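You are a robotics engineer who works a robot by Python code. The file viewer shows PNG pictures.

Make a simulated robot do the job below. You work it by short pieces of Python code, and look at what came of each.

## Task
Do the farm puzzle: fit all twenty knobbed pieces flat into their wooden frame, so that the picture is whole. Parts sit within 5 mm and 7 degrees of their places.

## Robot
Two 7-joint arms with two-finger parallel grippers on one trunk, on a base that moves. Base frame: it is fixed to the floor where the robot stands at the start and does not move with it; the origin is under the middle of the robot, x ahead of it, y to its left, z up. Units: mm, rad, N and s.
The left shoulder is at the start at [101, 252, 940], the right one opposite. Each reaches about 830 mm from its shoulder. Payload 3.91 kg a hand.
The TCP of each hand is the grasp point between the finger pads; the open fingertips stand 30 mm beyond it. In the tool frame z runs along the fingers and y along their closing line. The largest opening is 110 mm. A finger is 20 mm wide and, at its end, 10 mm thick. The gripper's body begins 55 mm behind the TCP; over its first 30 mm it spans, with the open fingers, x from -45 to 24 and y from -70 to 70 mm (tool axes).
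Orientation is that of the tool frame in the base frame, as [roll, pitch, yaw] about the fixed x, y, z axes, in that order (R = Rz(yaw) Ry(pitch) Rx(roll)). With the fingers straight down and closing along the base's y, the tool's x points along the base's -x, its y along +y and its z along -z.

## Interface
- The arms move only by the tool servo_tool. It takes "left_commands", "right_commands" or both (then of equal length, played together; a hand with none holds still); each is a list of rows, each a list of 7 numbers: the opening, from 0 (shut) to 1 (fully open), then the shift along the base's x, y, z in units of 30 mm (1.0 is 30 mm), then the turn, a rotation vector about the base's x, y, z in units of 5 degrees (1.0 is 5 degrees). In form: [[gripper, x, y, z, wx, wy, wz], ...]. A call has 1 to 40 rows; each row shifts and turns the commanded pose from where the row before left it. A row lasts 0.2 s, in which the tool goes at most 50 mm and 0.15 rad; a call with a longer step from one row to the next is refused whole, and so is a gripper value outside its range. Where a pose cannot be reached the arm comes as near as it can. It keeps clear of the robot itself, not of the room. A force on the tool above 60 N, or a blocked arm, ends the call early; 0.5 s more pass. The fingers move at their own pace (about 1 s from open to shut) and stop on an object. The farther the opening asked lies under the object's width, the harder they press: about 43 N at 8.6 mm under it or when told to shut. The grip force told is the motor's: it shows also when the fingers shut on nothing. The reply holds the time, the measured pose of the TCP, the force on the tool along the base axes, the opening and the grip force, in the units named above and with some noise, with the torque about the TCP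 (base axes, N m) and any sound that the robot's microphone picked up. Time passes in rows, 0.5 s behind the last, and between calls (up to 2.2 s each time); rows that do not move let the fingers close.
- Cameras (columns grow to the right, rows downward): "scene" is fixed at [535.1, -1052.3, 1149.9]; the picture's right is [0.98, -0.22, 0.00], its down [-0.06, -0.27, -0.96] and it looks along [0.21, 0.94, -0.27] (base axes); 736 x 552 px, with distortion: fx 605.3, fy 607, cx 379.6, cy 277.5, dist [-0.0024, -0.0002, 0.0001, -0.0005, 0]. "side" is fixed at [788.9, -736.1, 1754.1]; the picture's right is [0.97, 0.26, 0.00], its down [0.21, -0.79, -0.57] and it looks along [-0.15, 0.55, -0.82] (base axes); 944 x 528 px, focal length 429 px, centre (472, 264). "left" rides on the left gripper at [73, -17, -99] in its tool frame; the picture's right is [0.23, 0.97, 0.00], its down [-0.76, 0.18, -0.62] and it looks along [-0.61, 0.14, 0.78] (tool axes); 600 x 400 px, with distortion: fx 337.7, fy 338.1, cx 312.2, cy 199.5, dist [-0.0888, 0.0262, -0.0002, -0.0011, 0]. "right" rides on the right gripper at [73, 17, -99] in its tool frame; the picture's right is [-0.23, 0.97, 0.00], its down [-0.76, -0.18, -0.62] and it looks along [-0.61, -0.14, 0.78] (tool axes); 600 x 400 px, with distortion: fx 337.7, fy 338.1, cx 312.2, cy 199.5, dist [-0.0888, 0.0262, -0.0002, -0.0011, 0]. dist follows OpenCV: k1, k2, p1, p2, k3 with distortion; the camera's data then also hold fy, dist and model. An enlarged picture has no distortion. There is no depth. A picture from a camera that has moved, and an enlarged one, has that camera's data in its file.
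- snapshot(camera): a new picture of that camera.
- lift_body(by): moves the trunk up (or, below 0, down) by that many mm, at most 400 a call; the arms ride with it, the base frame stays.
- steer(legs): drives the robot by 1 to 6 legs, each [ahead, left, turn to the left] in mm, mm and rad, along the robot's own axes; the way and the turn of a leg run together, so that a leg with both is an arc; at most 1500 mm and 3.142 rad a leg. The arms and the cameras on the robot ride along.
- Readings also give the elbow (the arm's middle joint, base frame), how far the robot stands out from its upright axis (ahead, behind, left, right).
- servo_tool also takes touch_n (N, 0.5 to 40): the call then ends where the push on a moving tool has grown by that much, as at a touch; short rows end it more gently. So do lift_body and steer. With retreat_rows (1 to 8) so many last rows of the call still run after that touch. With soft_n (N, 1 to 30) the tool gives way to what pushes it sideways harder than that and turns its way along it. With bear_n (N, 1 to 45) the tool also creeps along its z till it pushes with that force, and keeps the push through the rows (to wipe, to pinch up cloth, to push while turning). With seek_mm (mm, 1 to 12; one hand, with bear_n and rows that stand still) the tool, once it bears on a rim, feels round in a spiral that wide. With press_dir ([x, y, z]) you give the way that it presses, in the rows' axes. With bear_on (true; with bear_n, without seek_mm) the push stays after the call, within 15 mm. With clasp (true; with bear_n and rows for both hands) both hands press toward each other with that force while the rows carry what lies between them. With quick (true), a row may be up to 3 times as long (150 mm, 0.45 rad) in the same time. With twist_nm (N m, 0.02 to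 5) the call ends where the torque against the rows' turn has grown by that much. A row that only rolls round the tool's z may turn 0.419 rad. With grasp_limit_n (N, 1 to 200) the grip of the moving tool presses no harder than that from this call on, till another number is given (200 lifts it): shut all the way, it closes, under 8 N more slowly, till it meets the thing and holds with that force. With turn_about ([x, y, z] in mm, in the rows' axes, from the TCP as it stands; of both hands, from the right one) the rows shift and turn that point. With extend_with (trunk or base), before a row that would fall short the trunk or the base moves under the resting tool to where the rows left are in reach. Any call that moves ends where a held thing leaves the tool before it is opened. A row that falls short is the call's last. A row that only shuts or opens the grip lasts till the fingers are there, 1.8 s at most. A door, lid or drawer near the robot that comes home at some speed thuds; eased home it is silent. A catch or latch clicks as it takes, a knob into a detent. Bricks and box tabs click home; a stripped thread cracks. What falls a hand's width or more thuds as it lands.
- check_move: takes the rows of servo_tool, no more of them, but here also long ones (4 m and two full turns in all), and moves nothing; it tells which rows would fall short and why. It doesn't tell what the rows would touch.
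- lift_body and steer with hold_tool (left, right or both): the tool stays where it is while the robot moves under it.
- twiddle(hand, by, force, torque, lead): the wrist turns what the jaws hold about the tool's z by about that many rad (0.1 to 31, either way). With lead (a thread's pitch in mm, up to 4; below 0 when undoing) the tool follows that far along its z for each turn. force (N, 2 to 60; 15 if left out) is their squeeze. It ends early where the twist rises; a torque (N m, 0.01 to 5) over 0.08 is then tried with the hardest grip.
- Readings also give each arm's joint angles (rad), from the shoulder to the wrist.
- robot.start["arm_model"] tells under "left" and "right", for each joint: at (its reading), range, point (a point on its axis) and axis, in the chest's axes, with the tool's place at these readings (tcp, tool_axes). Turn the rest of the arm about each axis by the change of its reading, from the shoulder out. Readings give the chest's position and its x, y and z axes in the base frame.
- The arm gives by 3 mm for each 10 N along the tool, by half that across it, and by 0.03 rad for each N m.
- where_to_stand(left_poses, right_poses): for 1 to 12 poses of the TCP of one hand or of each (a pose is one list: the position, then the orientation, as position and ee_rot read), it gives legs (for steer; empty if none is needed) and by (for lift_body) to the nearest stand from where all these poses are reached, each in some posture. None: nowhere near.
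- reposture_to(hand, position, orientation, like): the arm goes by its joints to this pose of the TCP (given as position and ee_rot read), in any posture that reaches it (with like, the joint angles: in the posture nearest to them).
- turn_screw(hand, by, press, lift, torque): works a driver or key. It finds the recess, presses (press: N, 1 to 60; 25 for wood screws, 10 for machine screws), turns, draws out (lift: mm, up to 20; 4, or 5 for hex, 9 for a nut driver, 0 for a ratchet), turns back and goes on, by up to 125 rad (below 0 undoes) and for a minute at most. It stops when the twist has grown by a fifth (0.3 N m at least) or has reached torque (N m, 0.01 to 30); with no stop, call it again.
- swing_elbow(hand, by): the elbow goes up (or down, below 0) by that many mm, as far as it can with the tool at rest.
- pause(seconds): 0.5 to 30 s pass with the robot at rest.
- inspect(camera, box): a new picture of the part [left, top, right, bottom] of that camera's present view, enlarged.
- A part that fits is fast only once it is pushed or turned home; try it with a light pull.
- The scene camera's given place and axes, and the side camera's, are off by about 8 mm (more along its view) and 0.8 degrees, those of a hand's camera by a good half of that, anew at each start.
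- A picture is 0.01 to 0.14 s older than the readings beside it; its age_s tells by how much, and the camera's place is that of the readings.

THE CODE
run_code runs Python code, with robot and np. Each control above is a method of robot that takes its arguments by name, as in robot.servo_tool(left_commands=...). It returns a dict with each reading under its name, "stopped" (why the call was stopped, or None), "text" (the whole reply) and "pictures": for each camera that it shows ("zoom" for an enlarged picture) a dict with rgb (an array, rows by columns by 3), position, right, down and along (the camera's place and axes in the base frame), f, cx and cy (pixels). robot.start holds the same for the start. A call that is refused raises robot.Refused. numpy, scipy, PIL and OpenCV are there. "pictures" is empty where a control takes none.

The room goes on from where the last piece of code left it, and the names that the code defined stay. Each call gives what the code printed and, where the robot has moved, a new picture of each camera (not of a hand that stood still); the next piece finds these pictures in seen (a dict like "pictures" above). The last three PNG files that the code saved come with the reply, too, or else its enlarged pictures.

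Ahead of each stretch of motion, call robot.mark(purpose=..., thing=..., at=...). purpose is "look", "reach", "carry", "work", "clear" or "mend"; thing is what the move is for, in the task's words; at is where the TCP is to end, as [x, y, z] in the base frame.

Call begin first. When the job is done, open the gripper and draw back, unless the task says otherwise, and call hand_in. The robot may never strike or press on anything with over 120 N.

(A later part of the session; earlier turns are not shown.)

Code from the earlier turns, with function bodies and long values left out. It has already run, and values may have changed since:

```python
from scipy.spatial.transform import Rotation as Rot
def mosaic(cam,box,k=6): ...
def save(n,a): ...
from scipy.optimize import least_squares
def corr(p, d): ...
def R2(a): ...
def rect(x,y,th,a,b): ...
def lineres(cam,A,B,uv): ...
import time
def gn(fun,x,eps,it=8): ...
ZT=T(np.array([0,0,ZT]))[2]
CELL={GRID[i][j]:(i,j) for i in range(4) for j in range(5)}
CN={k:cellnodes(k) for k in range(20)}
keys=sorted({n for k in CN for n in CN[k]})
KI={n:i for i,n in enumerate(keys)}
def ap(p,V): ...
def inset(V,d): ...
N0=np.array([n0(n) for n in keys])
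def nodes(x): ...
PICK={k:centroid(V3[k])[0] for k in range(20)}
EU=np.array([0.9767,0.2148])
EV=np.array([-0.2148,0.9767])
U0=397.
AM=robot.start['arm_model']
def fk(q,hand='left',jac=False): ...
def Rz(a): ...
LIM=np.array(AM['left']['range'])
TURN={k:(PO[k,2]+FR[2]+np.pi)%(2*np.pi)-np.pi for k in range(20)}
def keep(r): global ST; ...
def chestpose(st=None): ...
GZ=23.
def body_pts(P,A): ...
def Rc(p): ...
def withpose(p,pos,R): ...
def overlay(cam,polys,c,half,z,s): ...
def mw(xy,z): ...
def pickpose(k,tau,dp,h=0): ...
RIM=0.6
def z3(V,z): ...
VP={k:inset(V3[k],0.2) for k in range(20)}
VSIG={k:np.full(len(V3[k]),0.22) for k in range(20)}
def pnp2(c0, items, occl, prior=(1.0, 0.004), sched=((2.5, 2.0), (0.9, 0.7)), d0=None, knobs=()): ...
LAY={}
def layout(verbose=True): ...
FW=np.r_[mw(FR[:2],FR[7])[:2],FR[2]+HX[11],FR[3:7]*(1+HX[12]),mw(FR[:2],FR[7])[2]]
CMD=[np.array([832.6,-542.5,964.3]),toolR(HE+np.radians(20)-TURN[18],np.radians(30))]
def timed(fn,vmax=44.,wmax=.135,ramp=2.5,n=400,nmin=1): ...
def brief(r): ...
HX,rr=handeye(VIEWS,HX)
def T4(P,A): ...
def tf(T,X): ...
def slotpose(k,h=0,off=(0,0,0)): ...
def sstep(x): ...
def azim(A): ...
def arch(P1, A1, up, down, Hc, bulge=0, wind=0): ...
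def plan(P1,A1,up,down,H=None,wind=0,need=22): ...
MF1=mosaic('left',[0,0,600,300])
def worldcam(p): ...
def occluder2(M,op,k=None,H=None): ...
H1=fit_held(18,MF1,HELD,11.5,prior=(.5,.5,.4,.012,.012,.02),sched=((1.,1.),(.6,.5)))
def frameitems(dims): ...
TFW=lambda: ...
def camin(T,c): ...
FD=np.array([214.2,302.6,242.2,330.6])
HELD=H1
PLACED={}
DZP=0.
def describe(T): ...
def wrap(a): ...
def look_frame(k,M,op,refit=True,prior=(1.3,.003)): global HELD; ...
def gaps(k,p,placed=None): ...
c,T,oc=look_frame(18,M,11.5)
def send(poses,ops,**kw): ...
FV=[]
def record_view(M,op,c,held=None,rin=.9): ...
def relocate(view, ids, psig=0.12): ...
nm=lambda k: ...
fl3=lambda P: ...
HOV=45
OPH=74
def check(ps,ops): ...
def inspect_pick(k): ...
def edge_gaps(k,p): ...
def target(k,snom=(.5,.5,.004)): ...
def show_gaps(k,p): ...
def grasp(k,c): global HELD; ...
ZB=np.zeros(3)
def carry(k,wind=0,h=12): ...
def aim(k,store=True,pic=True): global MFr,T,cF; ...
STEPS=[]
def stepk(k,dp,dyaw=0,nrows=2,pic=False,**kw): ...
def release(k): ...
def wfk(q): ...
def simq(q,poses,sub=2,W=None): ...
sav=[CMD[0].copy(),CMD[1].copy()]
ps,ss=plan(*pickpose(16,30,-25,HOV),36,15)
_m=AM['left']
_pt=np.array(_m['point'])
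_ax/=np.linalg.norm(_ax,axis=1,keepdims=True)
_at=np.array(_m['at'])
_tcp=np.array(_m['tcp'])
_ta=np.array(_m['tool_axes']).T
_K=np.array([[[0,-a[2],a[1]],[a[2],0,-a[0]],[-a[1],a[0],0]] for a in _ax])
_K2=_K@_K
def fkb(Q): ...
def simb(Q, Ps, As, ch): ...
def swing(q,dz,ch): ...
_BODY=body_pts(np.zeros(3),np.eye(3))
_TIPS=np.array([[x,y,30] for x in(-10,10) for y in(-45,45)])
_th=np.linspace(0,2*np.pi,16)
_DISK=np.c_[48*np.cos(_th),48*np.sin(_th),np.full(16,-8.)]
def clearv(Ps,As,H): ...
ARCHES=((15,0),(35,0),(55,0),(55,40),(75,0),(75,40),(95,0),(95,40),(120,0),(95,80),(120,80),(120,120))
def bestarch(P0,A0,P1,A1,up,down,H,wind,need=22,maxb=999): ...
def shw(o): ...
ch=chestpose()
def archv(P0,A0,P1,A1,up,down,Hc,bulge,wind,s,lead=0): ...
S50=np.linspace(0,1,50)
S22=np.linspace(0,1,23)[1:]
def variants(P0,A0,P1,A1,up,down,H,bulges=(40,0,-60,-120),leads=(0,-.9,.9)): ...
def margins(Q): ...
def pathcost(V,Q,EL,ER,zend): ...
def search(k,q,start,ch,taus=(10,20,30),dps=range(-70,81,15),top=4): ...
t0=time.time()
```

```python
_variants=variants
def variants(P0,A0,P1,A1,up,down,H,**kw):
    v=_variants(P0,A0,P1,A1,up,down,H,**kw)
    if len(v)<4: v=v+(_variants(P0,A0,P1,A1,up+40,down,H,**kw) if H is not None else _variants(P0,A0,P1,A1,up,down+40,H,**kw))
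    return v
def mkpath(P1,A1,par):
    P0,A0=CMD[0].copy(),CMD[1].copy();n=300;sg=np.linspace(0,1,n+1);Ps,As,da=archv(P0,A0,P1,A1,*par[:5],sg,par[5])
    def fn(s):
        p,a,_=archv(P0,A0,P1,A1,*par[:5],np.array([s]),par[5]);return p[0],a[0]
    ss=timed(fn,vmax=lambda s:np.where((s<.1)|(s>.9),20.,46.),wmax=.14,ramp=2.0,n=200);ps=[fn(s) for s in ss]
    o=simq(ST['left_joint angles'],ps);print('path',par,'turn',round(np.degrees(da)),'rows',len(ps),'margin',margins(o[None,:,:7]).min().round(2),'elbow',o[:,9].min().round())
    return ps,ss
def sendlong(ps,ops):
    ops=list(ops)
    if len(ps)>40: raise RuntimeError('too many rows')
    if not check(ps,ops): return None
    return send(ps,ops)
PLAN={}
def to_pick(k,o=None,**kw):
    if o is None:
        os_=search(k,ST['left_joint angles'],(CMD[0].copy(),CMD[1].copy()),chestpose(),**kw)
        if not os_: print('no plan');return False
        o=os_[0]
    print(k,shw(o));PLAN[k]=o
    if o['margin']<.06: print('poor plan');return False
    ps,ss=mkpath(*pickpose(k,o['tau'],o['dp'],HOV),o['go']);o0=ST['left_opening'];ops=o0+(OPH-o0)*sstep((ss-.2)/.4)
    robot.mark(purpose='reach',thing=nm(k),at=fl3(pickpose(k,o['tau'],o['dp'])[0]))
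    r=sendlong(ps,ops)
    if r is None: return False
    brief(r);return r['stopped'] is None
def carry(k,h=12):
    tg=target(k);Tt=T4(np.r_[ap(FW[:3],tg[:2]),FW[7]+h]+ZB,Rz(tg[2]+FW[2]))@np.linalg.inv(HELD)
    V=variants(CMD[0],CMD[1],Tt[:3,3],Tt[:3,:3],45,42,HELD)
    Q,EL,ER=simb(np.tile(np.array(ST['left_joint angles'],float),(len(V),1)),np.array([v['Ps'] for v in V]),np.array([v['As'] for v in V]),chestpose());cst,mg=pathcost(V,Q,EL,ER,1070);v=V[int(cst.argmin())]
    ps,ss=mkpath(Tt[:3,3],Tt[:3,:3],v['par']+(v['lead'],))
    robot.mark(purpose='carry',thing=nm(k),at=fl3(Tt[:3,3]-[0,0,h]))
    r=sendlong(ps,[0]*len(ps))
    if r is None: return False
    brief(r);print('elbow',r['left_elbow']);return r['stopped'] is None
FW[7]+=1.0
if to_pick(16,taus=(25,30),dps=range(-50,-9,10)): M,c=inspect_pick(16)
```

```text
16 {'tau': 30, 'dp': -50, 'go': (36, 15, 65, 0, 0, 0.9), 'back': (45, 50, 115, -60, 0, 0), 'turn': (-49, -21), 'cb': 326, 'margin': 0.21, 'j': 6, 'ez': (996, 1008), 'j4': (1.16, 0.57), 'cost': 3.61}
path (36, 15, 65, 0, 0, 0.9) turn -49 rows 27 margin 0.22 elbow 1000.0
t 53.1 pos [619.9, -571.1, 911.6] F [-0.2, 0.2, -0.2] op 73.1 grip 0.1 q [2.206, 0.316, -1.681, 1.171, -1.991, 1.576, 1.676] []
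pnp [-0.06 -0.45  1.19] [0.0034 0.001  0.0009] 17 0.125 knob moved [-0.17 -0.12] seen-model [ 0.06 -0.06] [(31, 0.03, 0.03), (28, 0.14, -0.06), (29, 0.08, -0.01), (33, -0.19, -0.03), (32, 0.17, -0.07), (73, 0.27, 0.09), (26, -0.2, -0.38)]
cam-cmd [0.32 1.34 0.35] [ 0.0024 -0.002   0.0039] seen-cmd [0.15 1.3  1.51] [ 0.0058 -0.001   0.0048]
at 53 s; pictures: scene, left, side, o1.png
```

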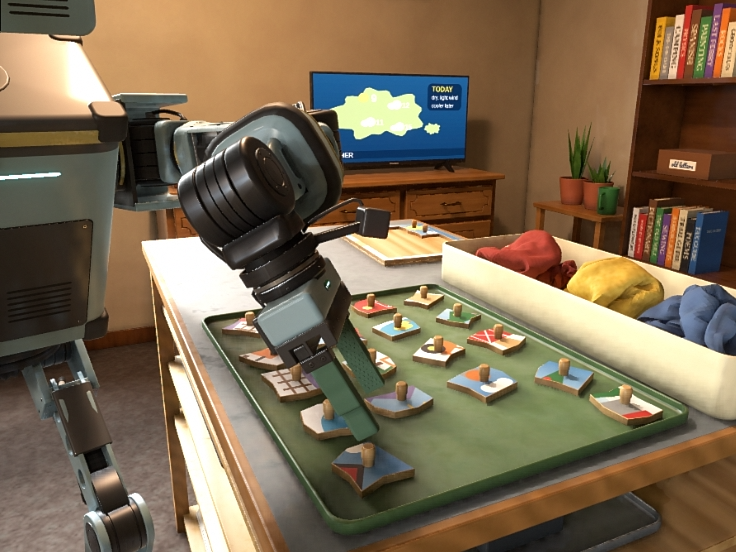

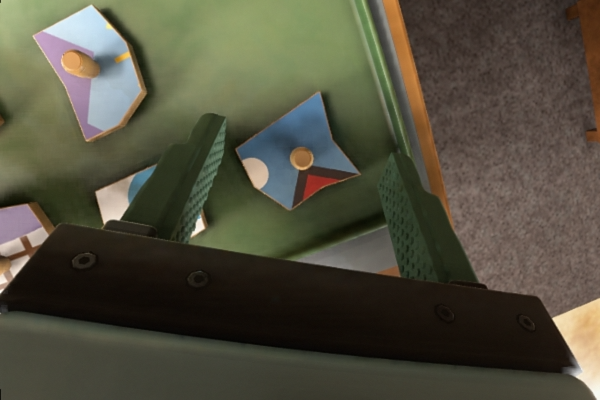

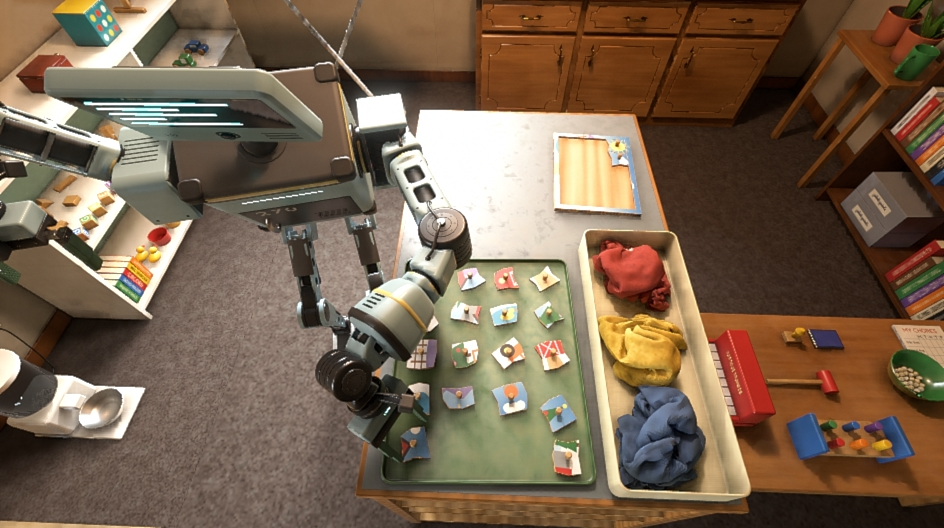

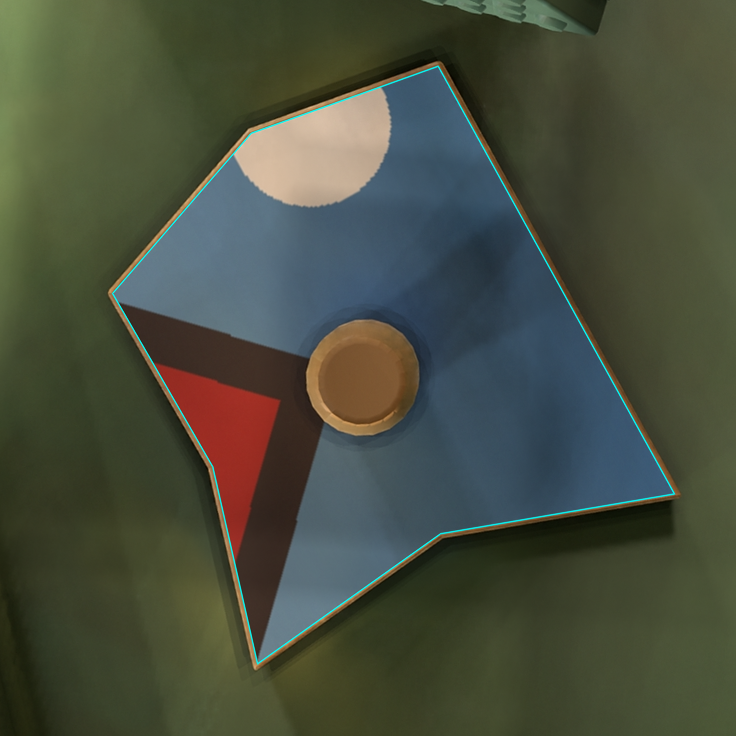

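```python
layout()
if grasp(16,c) and carry(16):
    print('target',(target(16)-LAY['PO'][16]).round(3),show_gaps(16,target(16)));err,h,tl=aim(16)
```

```text
layout W,H,inset [212.838 300.294   1.115] rms 0.75
t 55.2 pos [618.6, -575.2, 866.8] F [0.1, 0.8, 0.0] op 11.3 grip 43.3 q [2.135, 0.3, -1.703, 1.145, -2.035, 1.515, 1.7] []
held d [ 0.44 -0.1  -1.03] [ 0.0001 -0.0006  0.0037] edges [1, 3, 4, 5, 6] res 0.012 0.02 sd [0.031 0.029 0.116 0.004 0.004 0.001]
knob in tool [-0.13 -0.03 24.11]
path (45, 42, 115, 0, 0, 0) turn -20 rows 29 margin 0.25 elbow 993.0
t 61.5 pos [979.4, 328.3, 882.4] F [-0.1, -0.8, 0.2] op 11.3 grip 43.0 q [2.573, 2.044, -1.41, 0.627, -1.707, 1.436, -1.019] []
elbow [629.8, 250.1, 1015.8]
target [-0.04   0.241  0.   ] [(17, [1.23, 1.19]), ('far', [0.62, 0.64]), (17, [1.38, 1.29])]
held d [ 0.06 -0.01  0.01] [ 0.0001 -0.0008 -0.0001] edges [1, 3, 4, 5, 6] res 0.015 0.03 sd [0.031 0.029 0.092 0.004 0.004 0.001]
cam d [-1.1   0.48  2.02] [ 0.0033 -0.0017  0.0021] 8 0.031 | piece-nominal [-0.81  1.45] h 14.31 yaw deg 0.2 tilt [-0.0015 -0.0038]
to target [ 0.76 -1.21] -0.18 h 14.31 gaps {'far': 1.28, 17: -0.21} fit {17: 0.05, 18: 0.01, -1: 0.06, -2: 0.1}
at 61 s; pictures: scene, left, side, o2.png
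```

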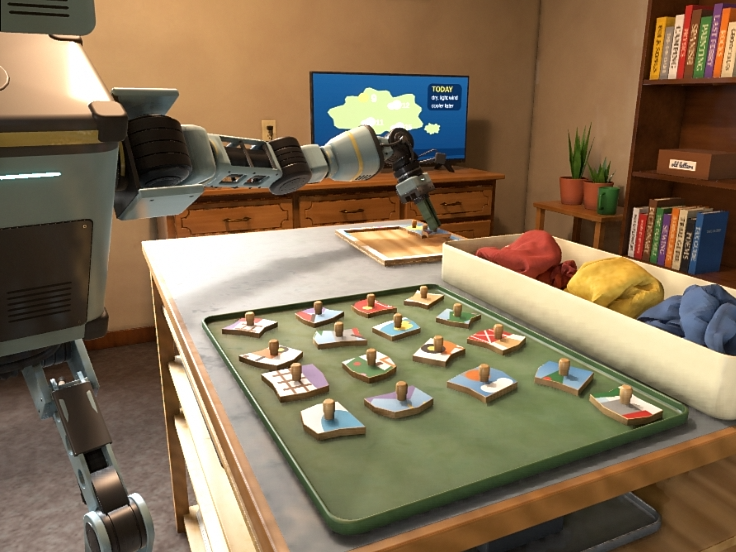

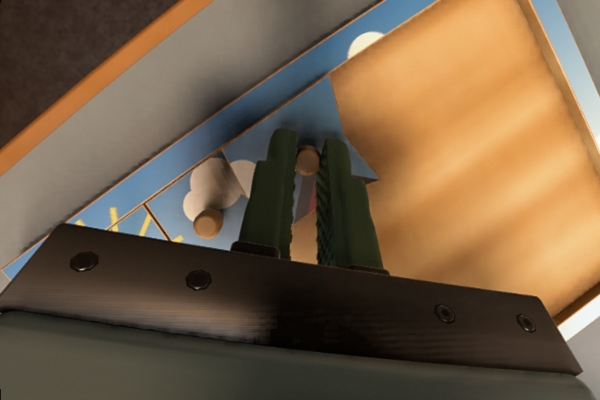

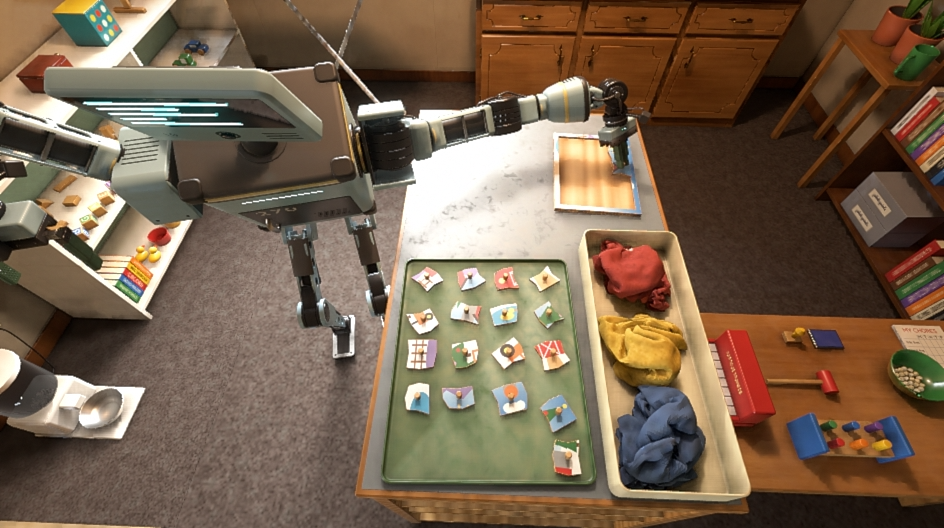

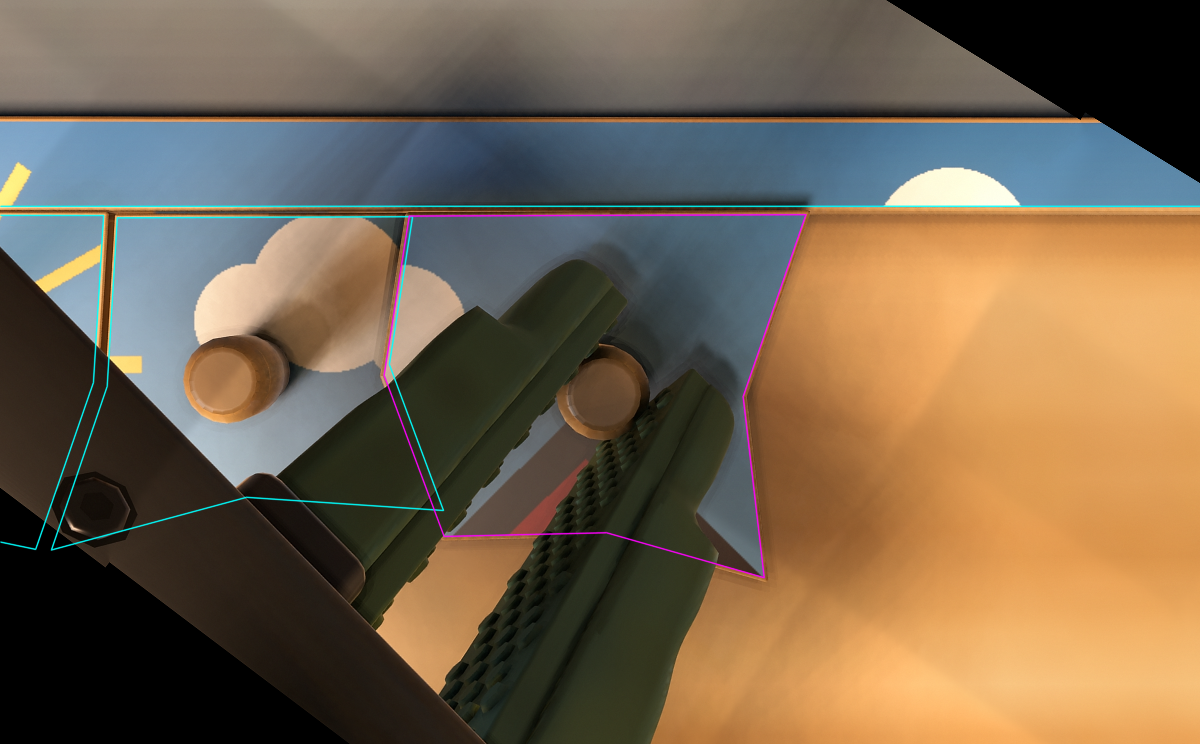

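```python
SCL={k:0. for k in range(20)}
def shape(k): return (VP[k]-PICK[k])@R2(HX[11]).T*(1+HX[12])*(1+SCL[k])
def frameBA(views,free=None,verbose=True):
    global FD
    ids=[k for k in PLACED if free is None or k in free];SH={k:shape(k) for k in PLACED};nv=len(views);n0=3+4*len(ids)
    pre=[]
    for v in views:
        ob=v['ob'];sg=np.array([.025 if k<0 else max(.035,VSIG[int(k)][int(i)]*.8) for k,i in ob[:,:2]])*np.maximum(1,(20/ob[:,4])**.5)
        pre.append((sg,v['cam']['position']-v['p0'],Rot.from_matrix(Rc(v['cam'])@v['R0'].T).as_rotvec()))
    def polys(x):
        W,H,b=FD[0]+x[0],FD[1]+x[1],(FD[2]-FD[0])/2+x[2];Pl={-1:z3(rect(0,0,0,W,H),0),-2:z3(rect(0,0,0,W+2*b,H+2*b),0)}
        for k in PLACED:
            d=x[3+4*ids.index(k):7+4*ids.index(k)] if k in ids else np.zeros(4);Pl[k]=z3(ap(PLACED[k]+d[:3],SH[k]*(1+d[3])),DZP)
        return Pl
    def vres(j,Pl,d):
        v=views[j];ob=v['ob'];c=corr(v['cam'],d);A=np.array([Pl[int(k)][int(i)] for k,i in ob[:,:2]]);B=np.array([Pl[int(k)][(int(i)+1)%len(Pl[int(k)])] for k,i in ob[:,:2]])
        e=lineres(c,A,B,ob[:,2:4])/(c['f']/np.linalg.norm(A-c['position'],axis=1));r=e/pre[j][0]
        return np.r_[r,(pre[j][1]+d[:3])/np.array([3,3,1.5]),(pre[j][2]+d[3:])/.003],e
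    x=np.zeros(n0);D=np.zeros((nv,6));ex=np.r_[[1e-3]*3,np.tile([1e-3,1e-3,1e-5,1e-5],len(ids))];ed=np.array([1e-3]*3+[1e-6]*3)
    psig=np.r_[3,3,.2,np.tile([2,2,.05,.002],len(ids))];pm=np.r_[0,0,0,np.concatenate([[0,0,0,SCL[k]] for k in ids])]
    for it in range(7):
        Pl=polys(x);Pd=[polys(x+np.eye(n0)[i]*ex[i]) for i in range(n0)];N=n0+6*nv;Hh=np.zeros((N,N));g=np.zeros(N);Hh[:n0,:n0]+=np.diag(1/psig**2);g[:n0]+=(x+pm)/psig**2;E=[]
        for j in range(nv):
            r,e=vres(j,Pl,D[j]);E.append(e);w=np.ones(len(r));w[:-6]=1/(1+(r[:-6]/(2 if it>1 else 30))**2);seen_=set(views[j]['ob'][:,0].astype(int))
            cols=[i for i in range(n0) if i<3 or ids[(i-3)//4] in seen_]
            J=np.stack([(vres(j,Pd[i],D[j])[0]-r)/ex[i] for i in cols]+[(vres(j,Pl,D[j]+np.eye(6)[i]*ed[i])[0]-r)/ed[i] for i in range(6)],1);ix=np.r_[cols,n0+6*j+np.arange(6)].astype(int)
            Hh[np.ix_(ix,ix)]+=(J.T*w)@J;g[ix]+=(J.T*w)@r
        dx=-np.linalg.solve(Hh,g);x+=dx[:n0];D+=dx[n0:].reshape(-1,6)
    sd=np.sqrt(np.diag(np.linalg.inv(Hh)))
    b=(FD[2]-FD[0])/2+x[2];FD=np.array([FD[0]+x[0],FD[1]+x[1],FD[0]+x[0]+2*b,FD[1]+x[1]+2*b])
    for i,k in enumerate(ids): PLACED[k]=PLACED[k]+x[3+4*i:6+4*i];SCL[k]=(1+SCL[k])*(1+x[6+4*i])-1
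    for j,v in enumerate(views): v['cam']=corr(v['cam'],D[j])
    if verbose:
        print('frame',FD[:2].round(2),'border',round(b,3),'sd',sd[:3].round(3),'scales %',{k:round(100*SCL[k],2) for k in ids},'view res',[round(float(np.abs(e).mean()),3) for e in E])
        print('mean cam offset',np.mean([v['cam']['position']-v['p0'] for v in views],0).round(2),np.mean([Rot.from_matrix(Rc(v['cam'])@v['R0'].T).as_rotvec() for v in views],0).round(4))
    return x
for v in FV: v['cam']={a:v['cam'][a] for a in('position','right','down','along','f','cx','cy')}
Mw=mosaic('left',[0,0,600,360]);cw=withpose(Mw,cF['position'],Rc(cF))
v=record_view(Mw,11.3,cw,held=16,rin=2.2);print(v['ob'][::2][:,[0,1,4]].astype(int).tolist());FV[-1]=v
# the high view of the empty frame
sv=(dict(PLACED),HELD);PLACED.clear();HELD=H1;cf0=camin(TFW(),worldcam(MF1));oc=occluder2(MF1,11.5,18,H1)
c,d,n,e,J=pnp2(cf0,frameitems(FD),oc,prior=(3,.004),sched=((5,5),(2,2),(1.2,1.)));v=record_view(MF1,11.5,c,held=18);PLACED.update(sv[0]);HELD=sv[1];FV.insert(0,v)
x=frameBA(FV);print({k:gaps(k,PLACED[k]) for k in PLACED})
c2=withpose(Mw,FV[-1]['cam']['position'],Rc(FV[-1]['cam']))
save('o1.png',np.rot90(overlay(c2,[(rect(0,0,0,*FD[:2]),0,(0,255,255)),(rect(0,0,0,*FD[2:]),0,(0,255,255))],(0,0),(130,175),0,3.5)))
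```

```text
[[-1, 0, 117], [-1, 1, 234], [-1, 3, 24], [-2, 0, 73], [-2, 1, 243], [-2, 3, 14], [18, 0, 21], [18, 1, 21], [17, 1, 57], [17, 2, 24]]
frame [213.17 301.08] border 13.957 sd [0.299 0.397 0.018] scales % {18: np.float64(0.09), 17: np.float64(0.17)} view res [0.02, 0.02, 0.011, 0.011, 0.011, 0.011, 0.017, 0.012]
mean cam offset [-0.28  0.24 -0.92] [-0.0005 -0.0036  0.0015]
{18: {'far': 0.3, 'left': 0.53, 17: 1.14}, 17: {'far': 0.41, 18: 1.14}}
at 61 s; pictures: o1.png
```

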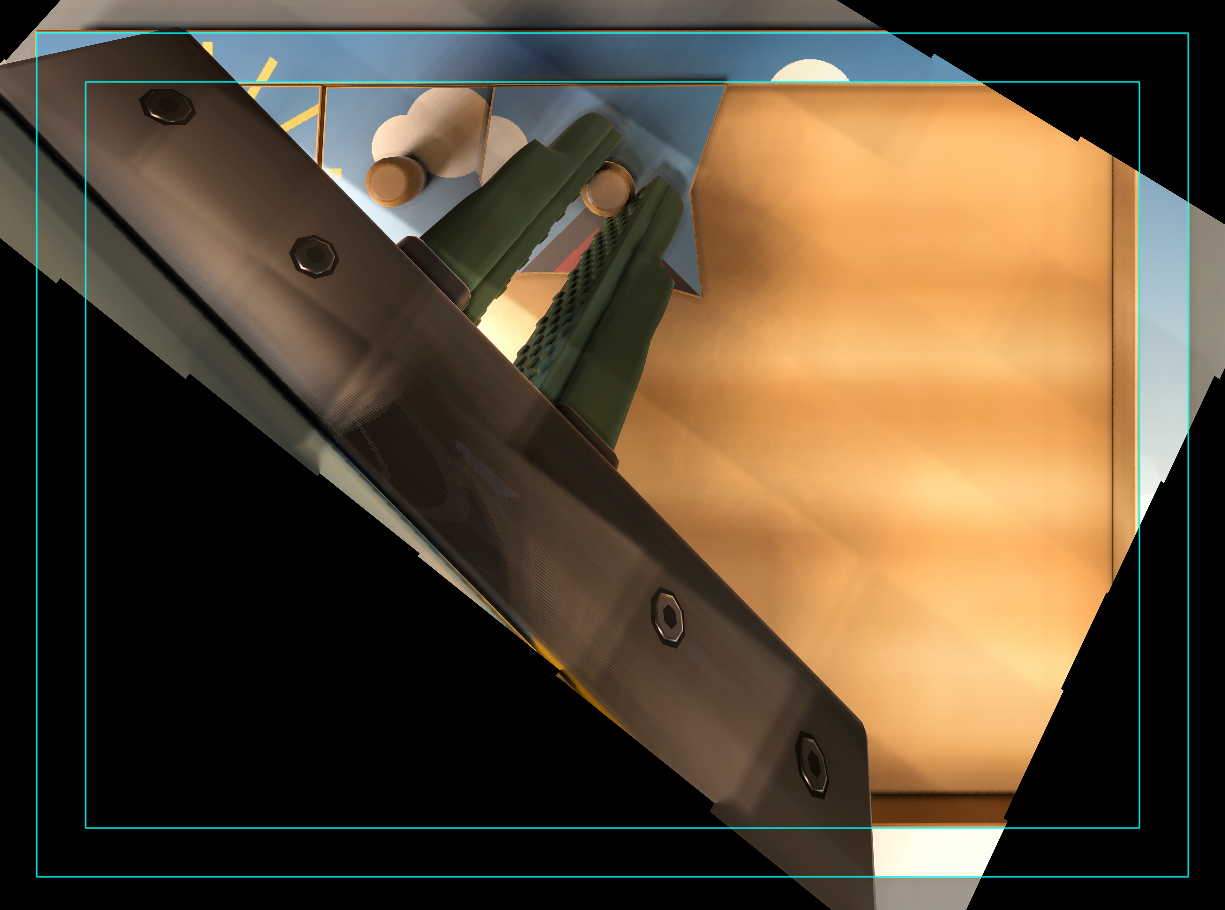

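```python
def layout(verbose=True):
    SH={k:shape(k) for k in range(20)};nk=3+2*len(keys)
    def f(x):
        N=nodes(x);PO=x[nk:nk+60].reshape(-1,3);r=[]
        for k in range(20):
            W=inset(N[[KI[n] for n in CN[k]]],x[2]);Q=ap(PO[k],SH[k]);b=x[-1]*(VSIG[k]>.1)
            t=np.roll(W,-1,0)-W;t/=np.linalg.norm(t,axis=1,keepdims=True);n=np.c_[t[:,1],-t[:,0]];Q2=np.roll(Q,-1,0)
            r+=[(((Q*.8+Q2*.2-W)*n).sum(1)+b)/VSIG[k],(((Q*.2+Q2*.8-W)*n).sum(1)+b)/VSIG[k]]
        return np.r_[np.concatenate(r),1e-3*(x[3:nk]-N0.ravel()),(x[0]-FD[0]+1.2)/.1,(x[1]-FD[1]+1.2)/.1,(x[-1]-.05)/.05]
    x=LAY['x'] if len(LAY['x'])==nk+61 else np.r_[LAY['x'],.05]
    x,r,H=gn(f,x,np.full(len(x),1e-5),4);LAY['x']=x;LAY['N']=nodes(x);LAY['PO']=x[nk:nk+60].reshape(-1,3)
    if verbose: print('layout W,H,inset',x[:3].round(3),'bias',x[-1].round(3),'rms',r[:-2*len(keys)-3].std().round(2))
layout()
GAP=.4;WGAP=.3
def packed(k):
    i,j=CELL[k];gn_=2*(LAY['x'][2]-RIM);return LAY['PO'][k]+[(3-i)*(gn_-GAP)*(i>0)+.1*(i>0),(4-j)*(gn_-GAP)*(j>0)+.1*(j>0),0]
def side_of(k,q):
    if isinstance(q,str): return q
    return {(1,0):'far',(-1,0):'near',(0,1):'left',(0,-1):'right'}[(CELL[q][0]-CELL[k][0],CELL[q][1]-CELL[k][1])]
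def opt_pose(k,gopen,gwall,gclosed,snom):
    nom=packed(k);sd_={side_of(k,q) for q,_,_ in edge_gaps(k,nom)}
    closed={s:(s in sd_ and o in sd_) for s,o in(('far','near'),('near','far'),('left','right'),('right','left'))}
    def f(p):
        r=[]
        for q,g,_ in edge_gaps(k,p):
            s=side_of(k,q);w=1 if not isinstance(q,str) else 1.4
            if closed[s]: r.append(w*np.exp(-(g-gclosed)/.5)*1.5)
            else:
                g0=gwall if isinstance(q,str) else gopen;d=(g-g0)/.25;r.append(w*d*np.where(d<0,2,1))
        return np.concatenate(r+[(p-nom)/np.array(snom)])
    return least_squares(f,nom.copy(),x_scale=[1,1,.02]).x
def target(k): return opt_pose(k,GAP,WGAP,.5,(.8,.8,.003))
def entry(k,g=1.4): return opt_pose(k,g,g,.9,(3,3,.003))
FW[7]-=0.9
print('final',(target(16)-LAY['PO'][16]).round(3),show_gaps(16,target(16)));print('entry',(entry(16)-LAY['PO'][16]).round(3),show_gaps(16,entry(16)))
def aim(k,store=True,pic=True):
    global T,cF,MFr
    op=ST['left_opening'];MFr=mosaic('left',[0,0,600,330]);c,T,oc=look_frame(k,MFr,op)
    v=record_view(MFr,op,c,held=k);nb=[q for q in PLACED if max(abs(CELL[q][0]-CELL[k][0]),abs(CELL[q][1]-CELL[k][1]))<=2]
    c2,dd,e=relocate(v,[]);res={int(q):round(float(np.abs(e[v['ob'][:,0]==q]).mean()),2) for q in set(v['ob'][:,0])}
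    if store: FV.append(v)
    cF=c;p,tl=describe(T);tg=target(k);err=np.r_[tg[:2]-p[:2],wrap(tg[2]-p[3])]
    print('to target',err[:2].round(2),np.degrees(err[2]).round(2),'h',p[2].round(2),'gaps',gaps(k,p[[0,1,3]]),'fit',res)
    if pic:
        pol=[(ap(PLACED[q],shape(q)),0,(0,255,255)) for q in PLACED]+[(rect(0,0,0,*FD[:2]),0,(0,255,255)),(tf(T,z3(shape(k),0))[:,:2],p[2],(255,0,255))]
        save('o2.png',np.rot90(overlay(c,pol,tg[:2],(62,100),0,6)))
    return err,p[2],tl
err,h,tl=aim(16,store=False)
def delta(pose):
    p,_=describe(T);return np.r_[pose[:2]-p[:2],wrap(pose[2]-p[3])]
d=delta(entry(16,1.2));print(d)
err,h,tl=stepk(16,(d[0],d[1],9.6-h),d[2],pic=True)
```

```text
layout W,H,inset [212.062 299.801   1.033] bias 0.008 rms 0.76
final [0.076 0.146 0.   ] [(17, [0.46, 0.4]), ('far', [0.3, 0.33]), (17, [0.45, 0.35])]
entry [-0.981 -1.155  0.   ] [(17, [1.31, 1.25]), ('far', [1.35, 1.39]), (17, [1.9, 1.8])]
held d [ 0.01 -0.01  0.03] [ 0.0004 -0.0006 -0.    ] edges [1, 3, 4, 5, 6] res 0.019 0.04 sd [0.031 0.029 0.094 0.004 0.004 0.001]
cam d [-1.6   1.09 -0.46] [-0.0008 -0.0028  0.0027] 10 0.015 | piece-nominal [-0.82  1.35] h 12.77 yaw deg 0.21 tilt [-0.0032  0.0003]
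to target [ 0.89 -1.2 ] -0.2 h 12.77 gaps {'far': 1.08, 17: -1.02} fit {17: 0.03, 18: 0.01, -1: 0.01, -2: 0.02}
[ 0.03048276 -2.24515228 -0.00332924]
t 62.1 pos [980.5, 324.2, 879.6] F [0.4, 0.1, -1.4] op 11.3 grip 42.5 q [2.585, 2.047, -1.428, 0.639, -1.703, 1.435, -1.019] []
held d [-0.    0.    0.01] [ 0.0003 -0.0004 -0.    ] edges [1, 3, 4, 5, 6] res 0.019 0.04 sd [0.031 0.029 0.094 0.004 0.004 0.001]
cam d [ 0.8   0.81 -1.6 ] [-0.0029 -0.0028  0.0037] 11 0.013 | piece-nominal [-0.68 -2.31] h 10.12 yaw deg -0.21 tilt [-0.0037 -0.0013]
to target [0.75 2.45] 0.22 h 10.12 gaps {'far': 0.97, 17: 2.39} fit {17: 0.05, 18: 0.02, -1: 0.01, -2: 0.01}
cmd [ 0.03 -2.25 -3.17] -0.19 act [ 0.14 -3.66 -2.64] -0.42
at 62 s; pictures: scene, left, side, o2.png
```

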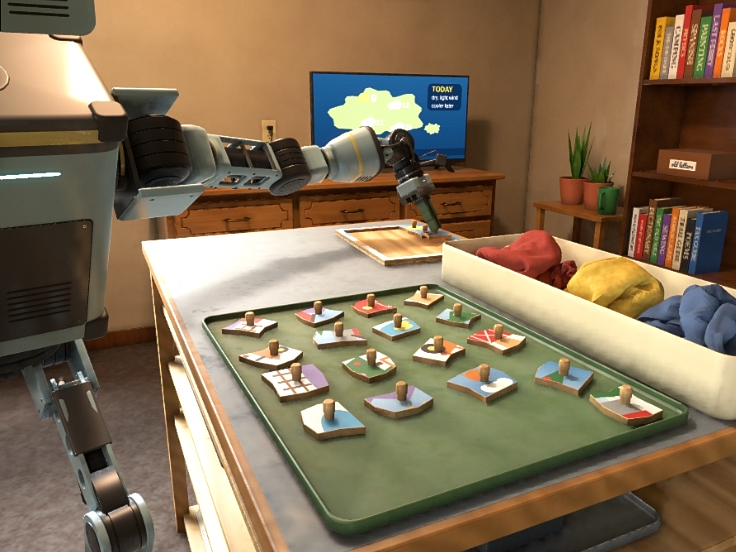

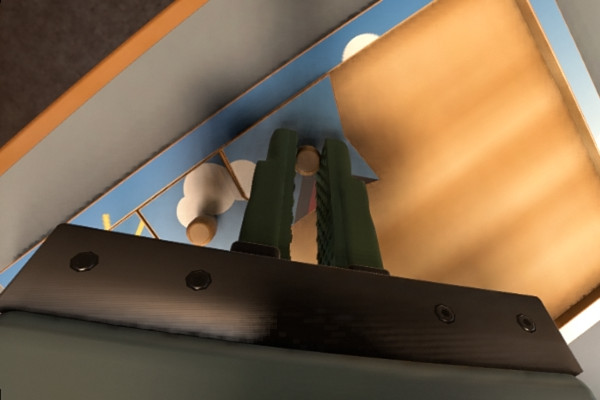

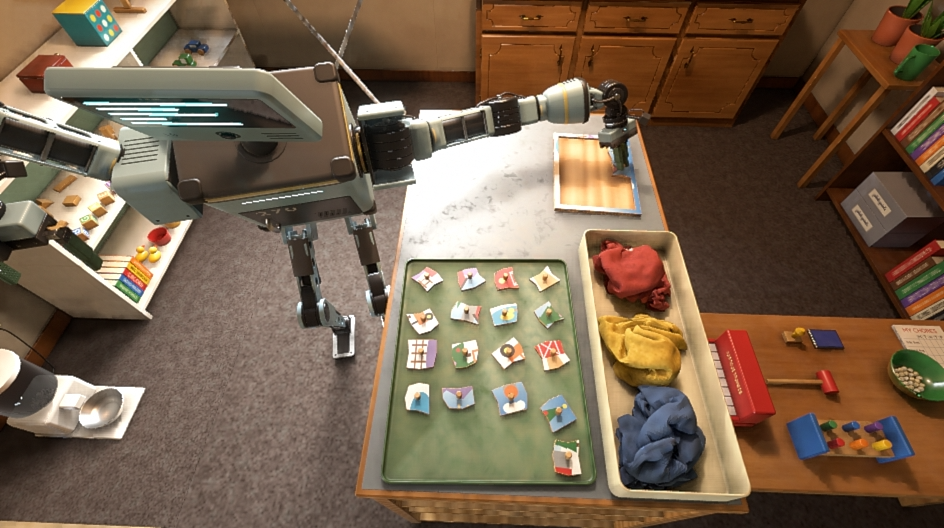

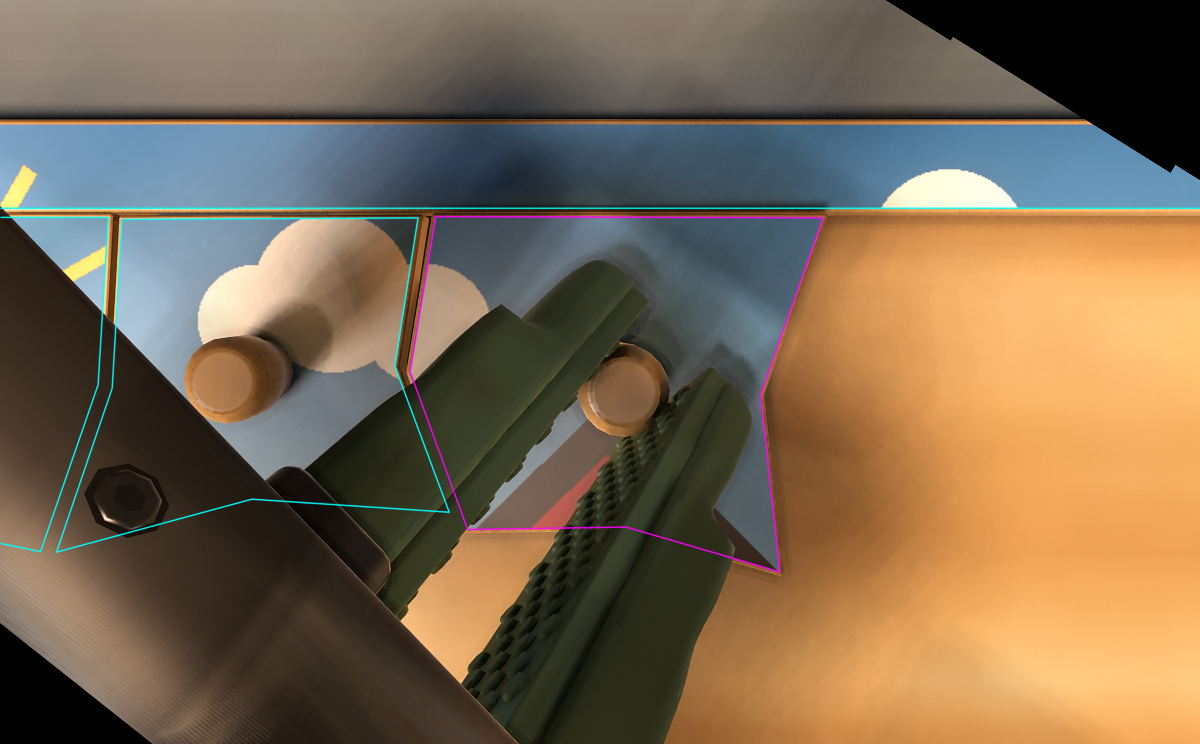

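```python
def move_piece(way,op=0,**kw):
    # way: list of (dp in frame axes, dyaw) from the present command, one per row
    Rf=Rz(FW[2]);K=CMD[0]+CMD[1]@HELD[:3,3];P0,A0=CMD[0].copy(),CMD[1].copy();ps=[]
    for dp,dy in way:
        R=Rz(dy);ps.append((K+Rf@np.array(dp,float)+R@(P0-K),R@A0))
    return send(ps,[op]*len(ps),**kw)
def stepw(k,way,pic=False,**kw):
    p0,_=describe(T);q0=np.array(ST['left_joint angles'])
    r=move_piece(way,**kw);brief(r);out=aim(k,pic=pic);p1,_=describe(T);dp,dyaw=way[-1]
    STEPS.append(dict(k=k,cmd=np.r_[dp,dyaw],act=np.r_[p1[:3]-p0[:3],wrap(p1[3]-p0[3])],q0=q0,q1=np.array(ST['left_joint angles']),stop=r['stopped'],F=r['left_ft_force'],nrows=len(way)))
    print('cmd',np.round(dp,2),round(np.degrees(dyaw),2),'act',STEPS[-1]['act'][:3].round(2),np.degrees(STEPS[-1]['act'][3]).round(2));return out
err,h,tl=stepw(16,[((0,.4,-2.5),0),((0,.8,-5),.001),((.3,1.7,-7.6),.002)],touch_n=5,pic=True)
```

```text
t 63.2 pos [982.3, 328.0, 870.9] F [-1.5, -0.2, -0.8] op 11.3 grip 43.4 q [2.632, 2.033, -1.421, 0.599, -1.751, 1.438, -1.051] []
held d [-0.06  0.03  0.  ] [0.0004 0.0003 0.0051] edges [1, 3, 4, 5, 6] res 0.019 0.04 sd [0.031 0.029 0.094 0.004 0.004 0.001]
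cam d [ 0.16  0.75 -2.27] [-0.001  -0.002   0.0033] 10 0.017 | piece-nominal [0.16 0.11] h 1.57 yaw deg -0.04 tilt [-0.0032 -0.0012]
to target [-0.08  0.04] 0.05 h 1.57 gaps {'far': 0.22, 17: 0.37} fit {17: 0.06, 18: 0.07, -1: 0.01, -2: 0.02}
cmd [ 0.3  1.7 -7.6] 0.11 act [ 0.84  2.41 -8.56] 0.17
at 63 s; pictures: scene, left, side, o2.png
```

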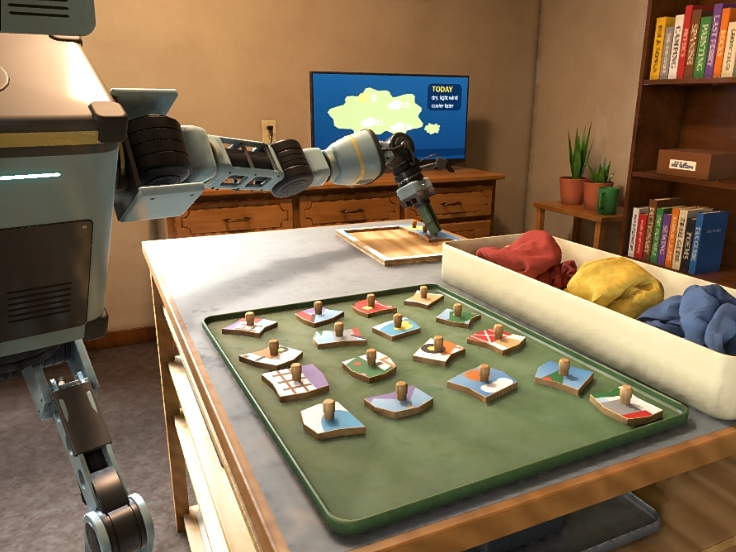

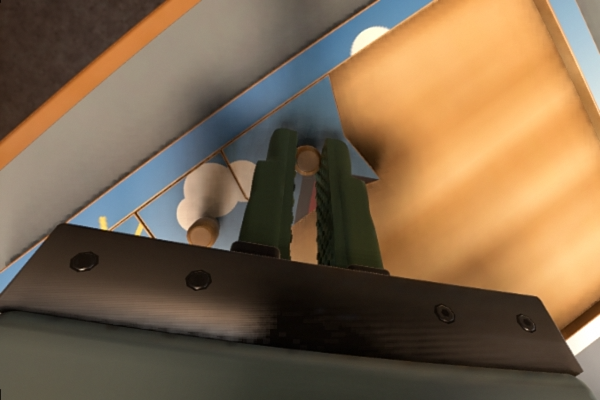

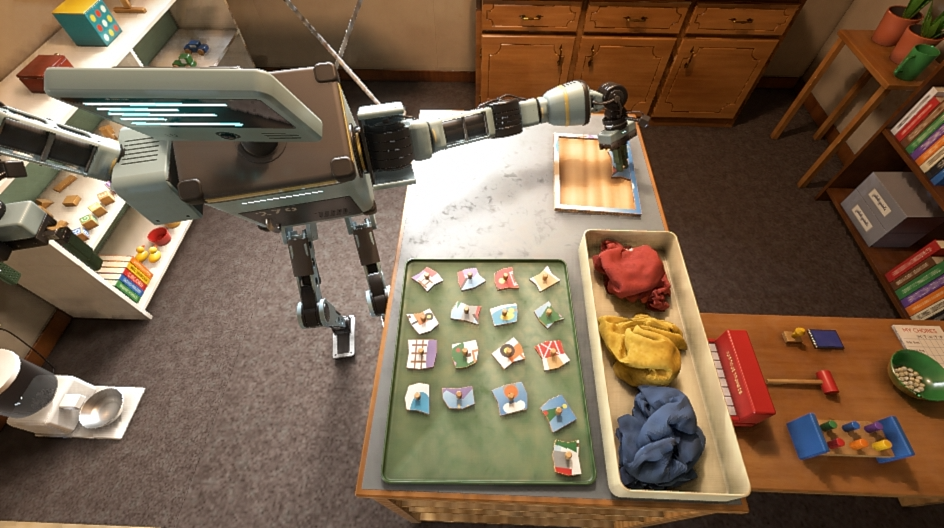

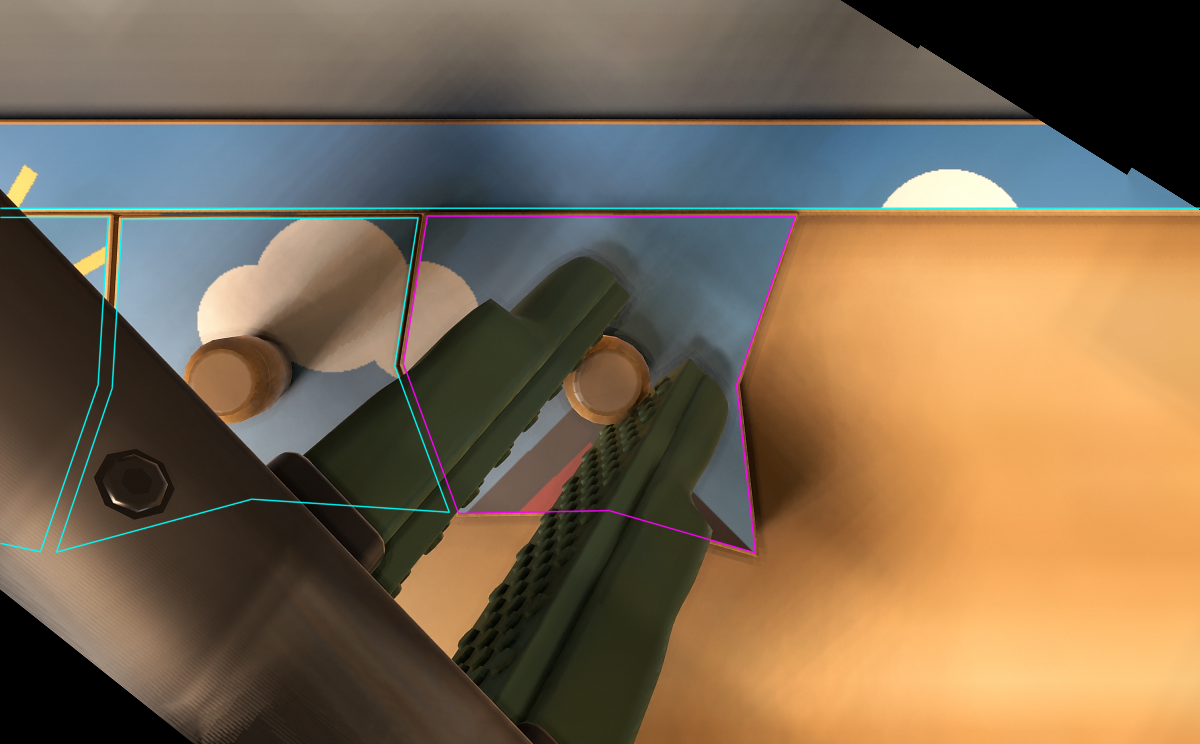

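```python
err,h,tl=stepw(16,[((-.1,.7,-.6),0),((-.15,1.0,-1.6),0)],touch_n=6,pic=True)
```

```text
t 64.2 pos [980.6, 328.6, 870.1] F [-0.3, -0.8, -0.3] op 11.3 grip 43.2 q [2.632, 2.037, -1.424, 0.604, -1.751, 1.436, -1.042] []
held d [ 0.  0. -0.] [0.0004 0.0003 0.    ] edges [1, 3, 4, 5, 6] res 0.019 0.04 sd [0.031 0.029 0.094 0.004 0.004 0.001]
cam d [-0.28  0.89  0.43] [-0.0016 -0.0021  0.0004] 8 0.012 | piece-nominal [-0.01  0.64] h 1.08 yaw deg 0.26 tilt [-0.0016 -0.0019]
to target [ 0.08 -0.5 ] -0.25 h 1.08 gaps {'far': 0.23, 17: -0.11} fit {17: 0.34, 18: 0.06, -1: 0.01, -2: 0.02}
cmd [-0.15  1.   -1.6 ] 0.0 act [-0.17  0.53 -0.48] 0.3
at 64 s; pictures: scene, side, o2.png
```

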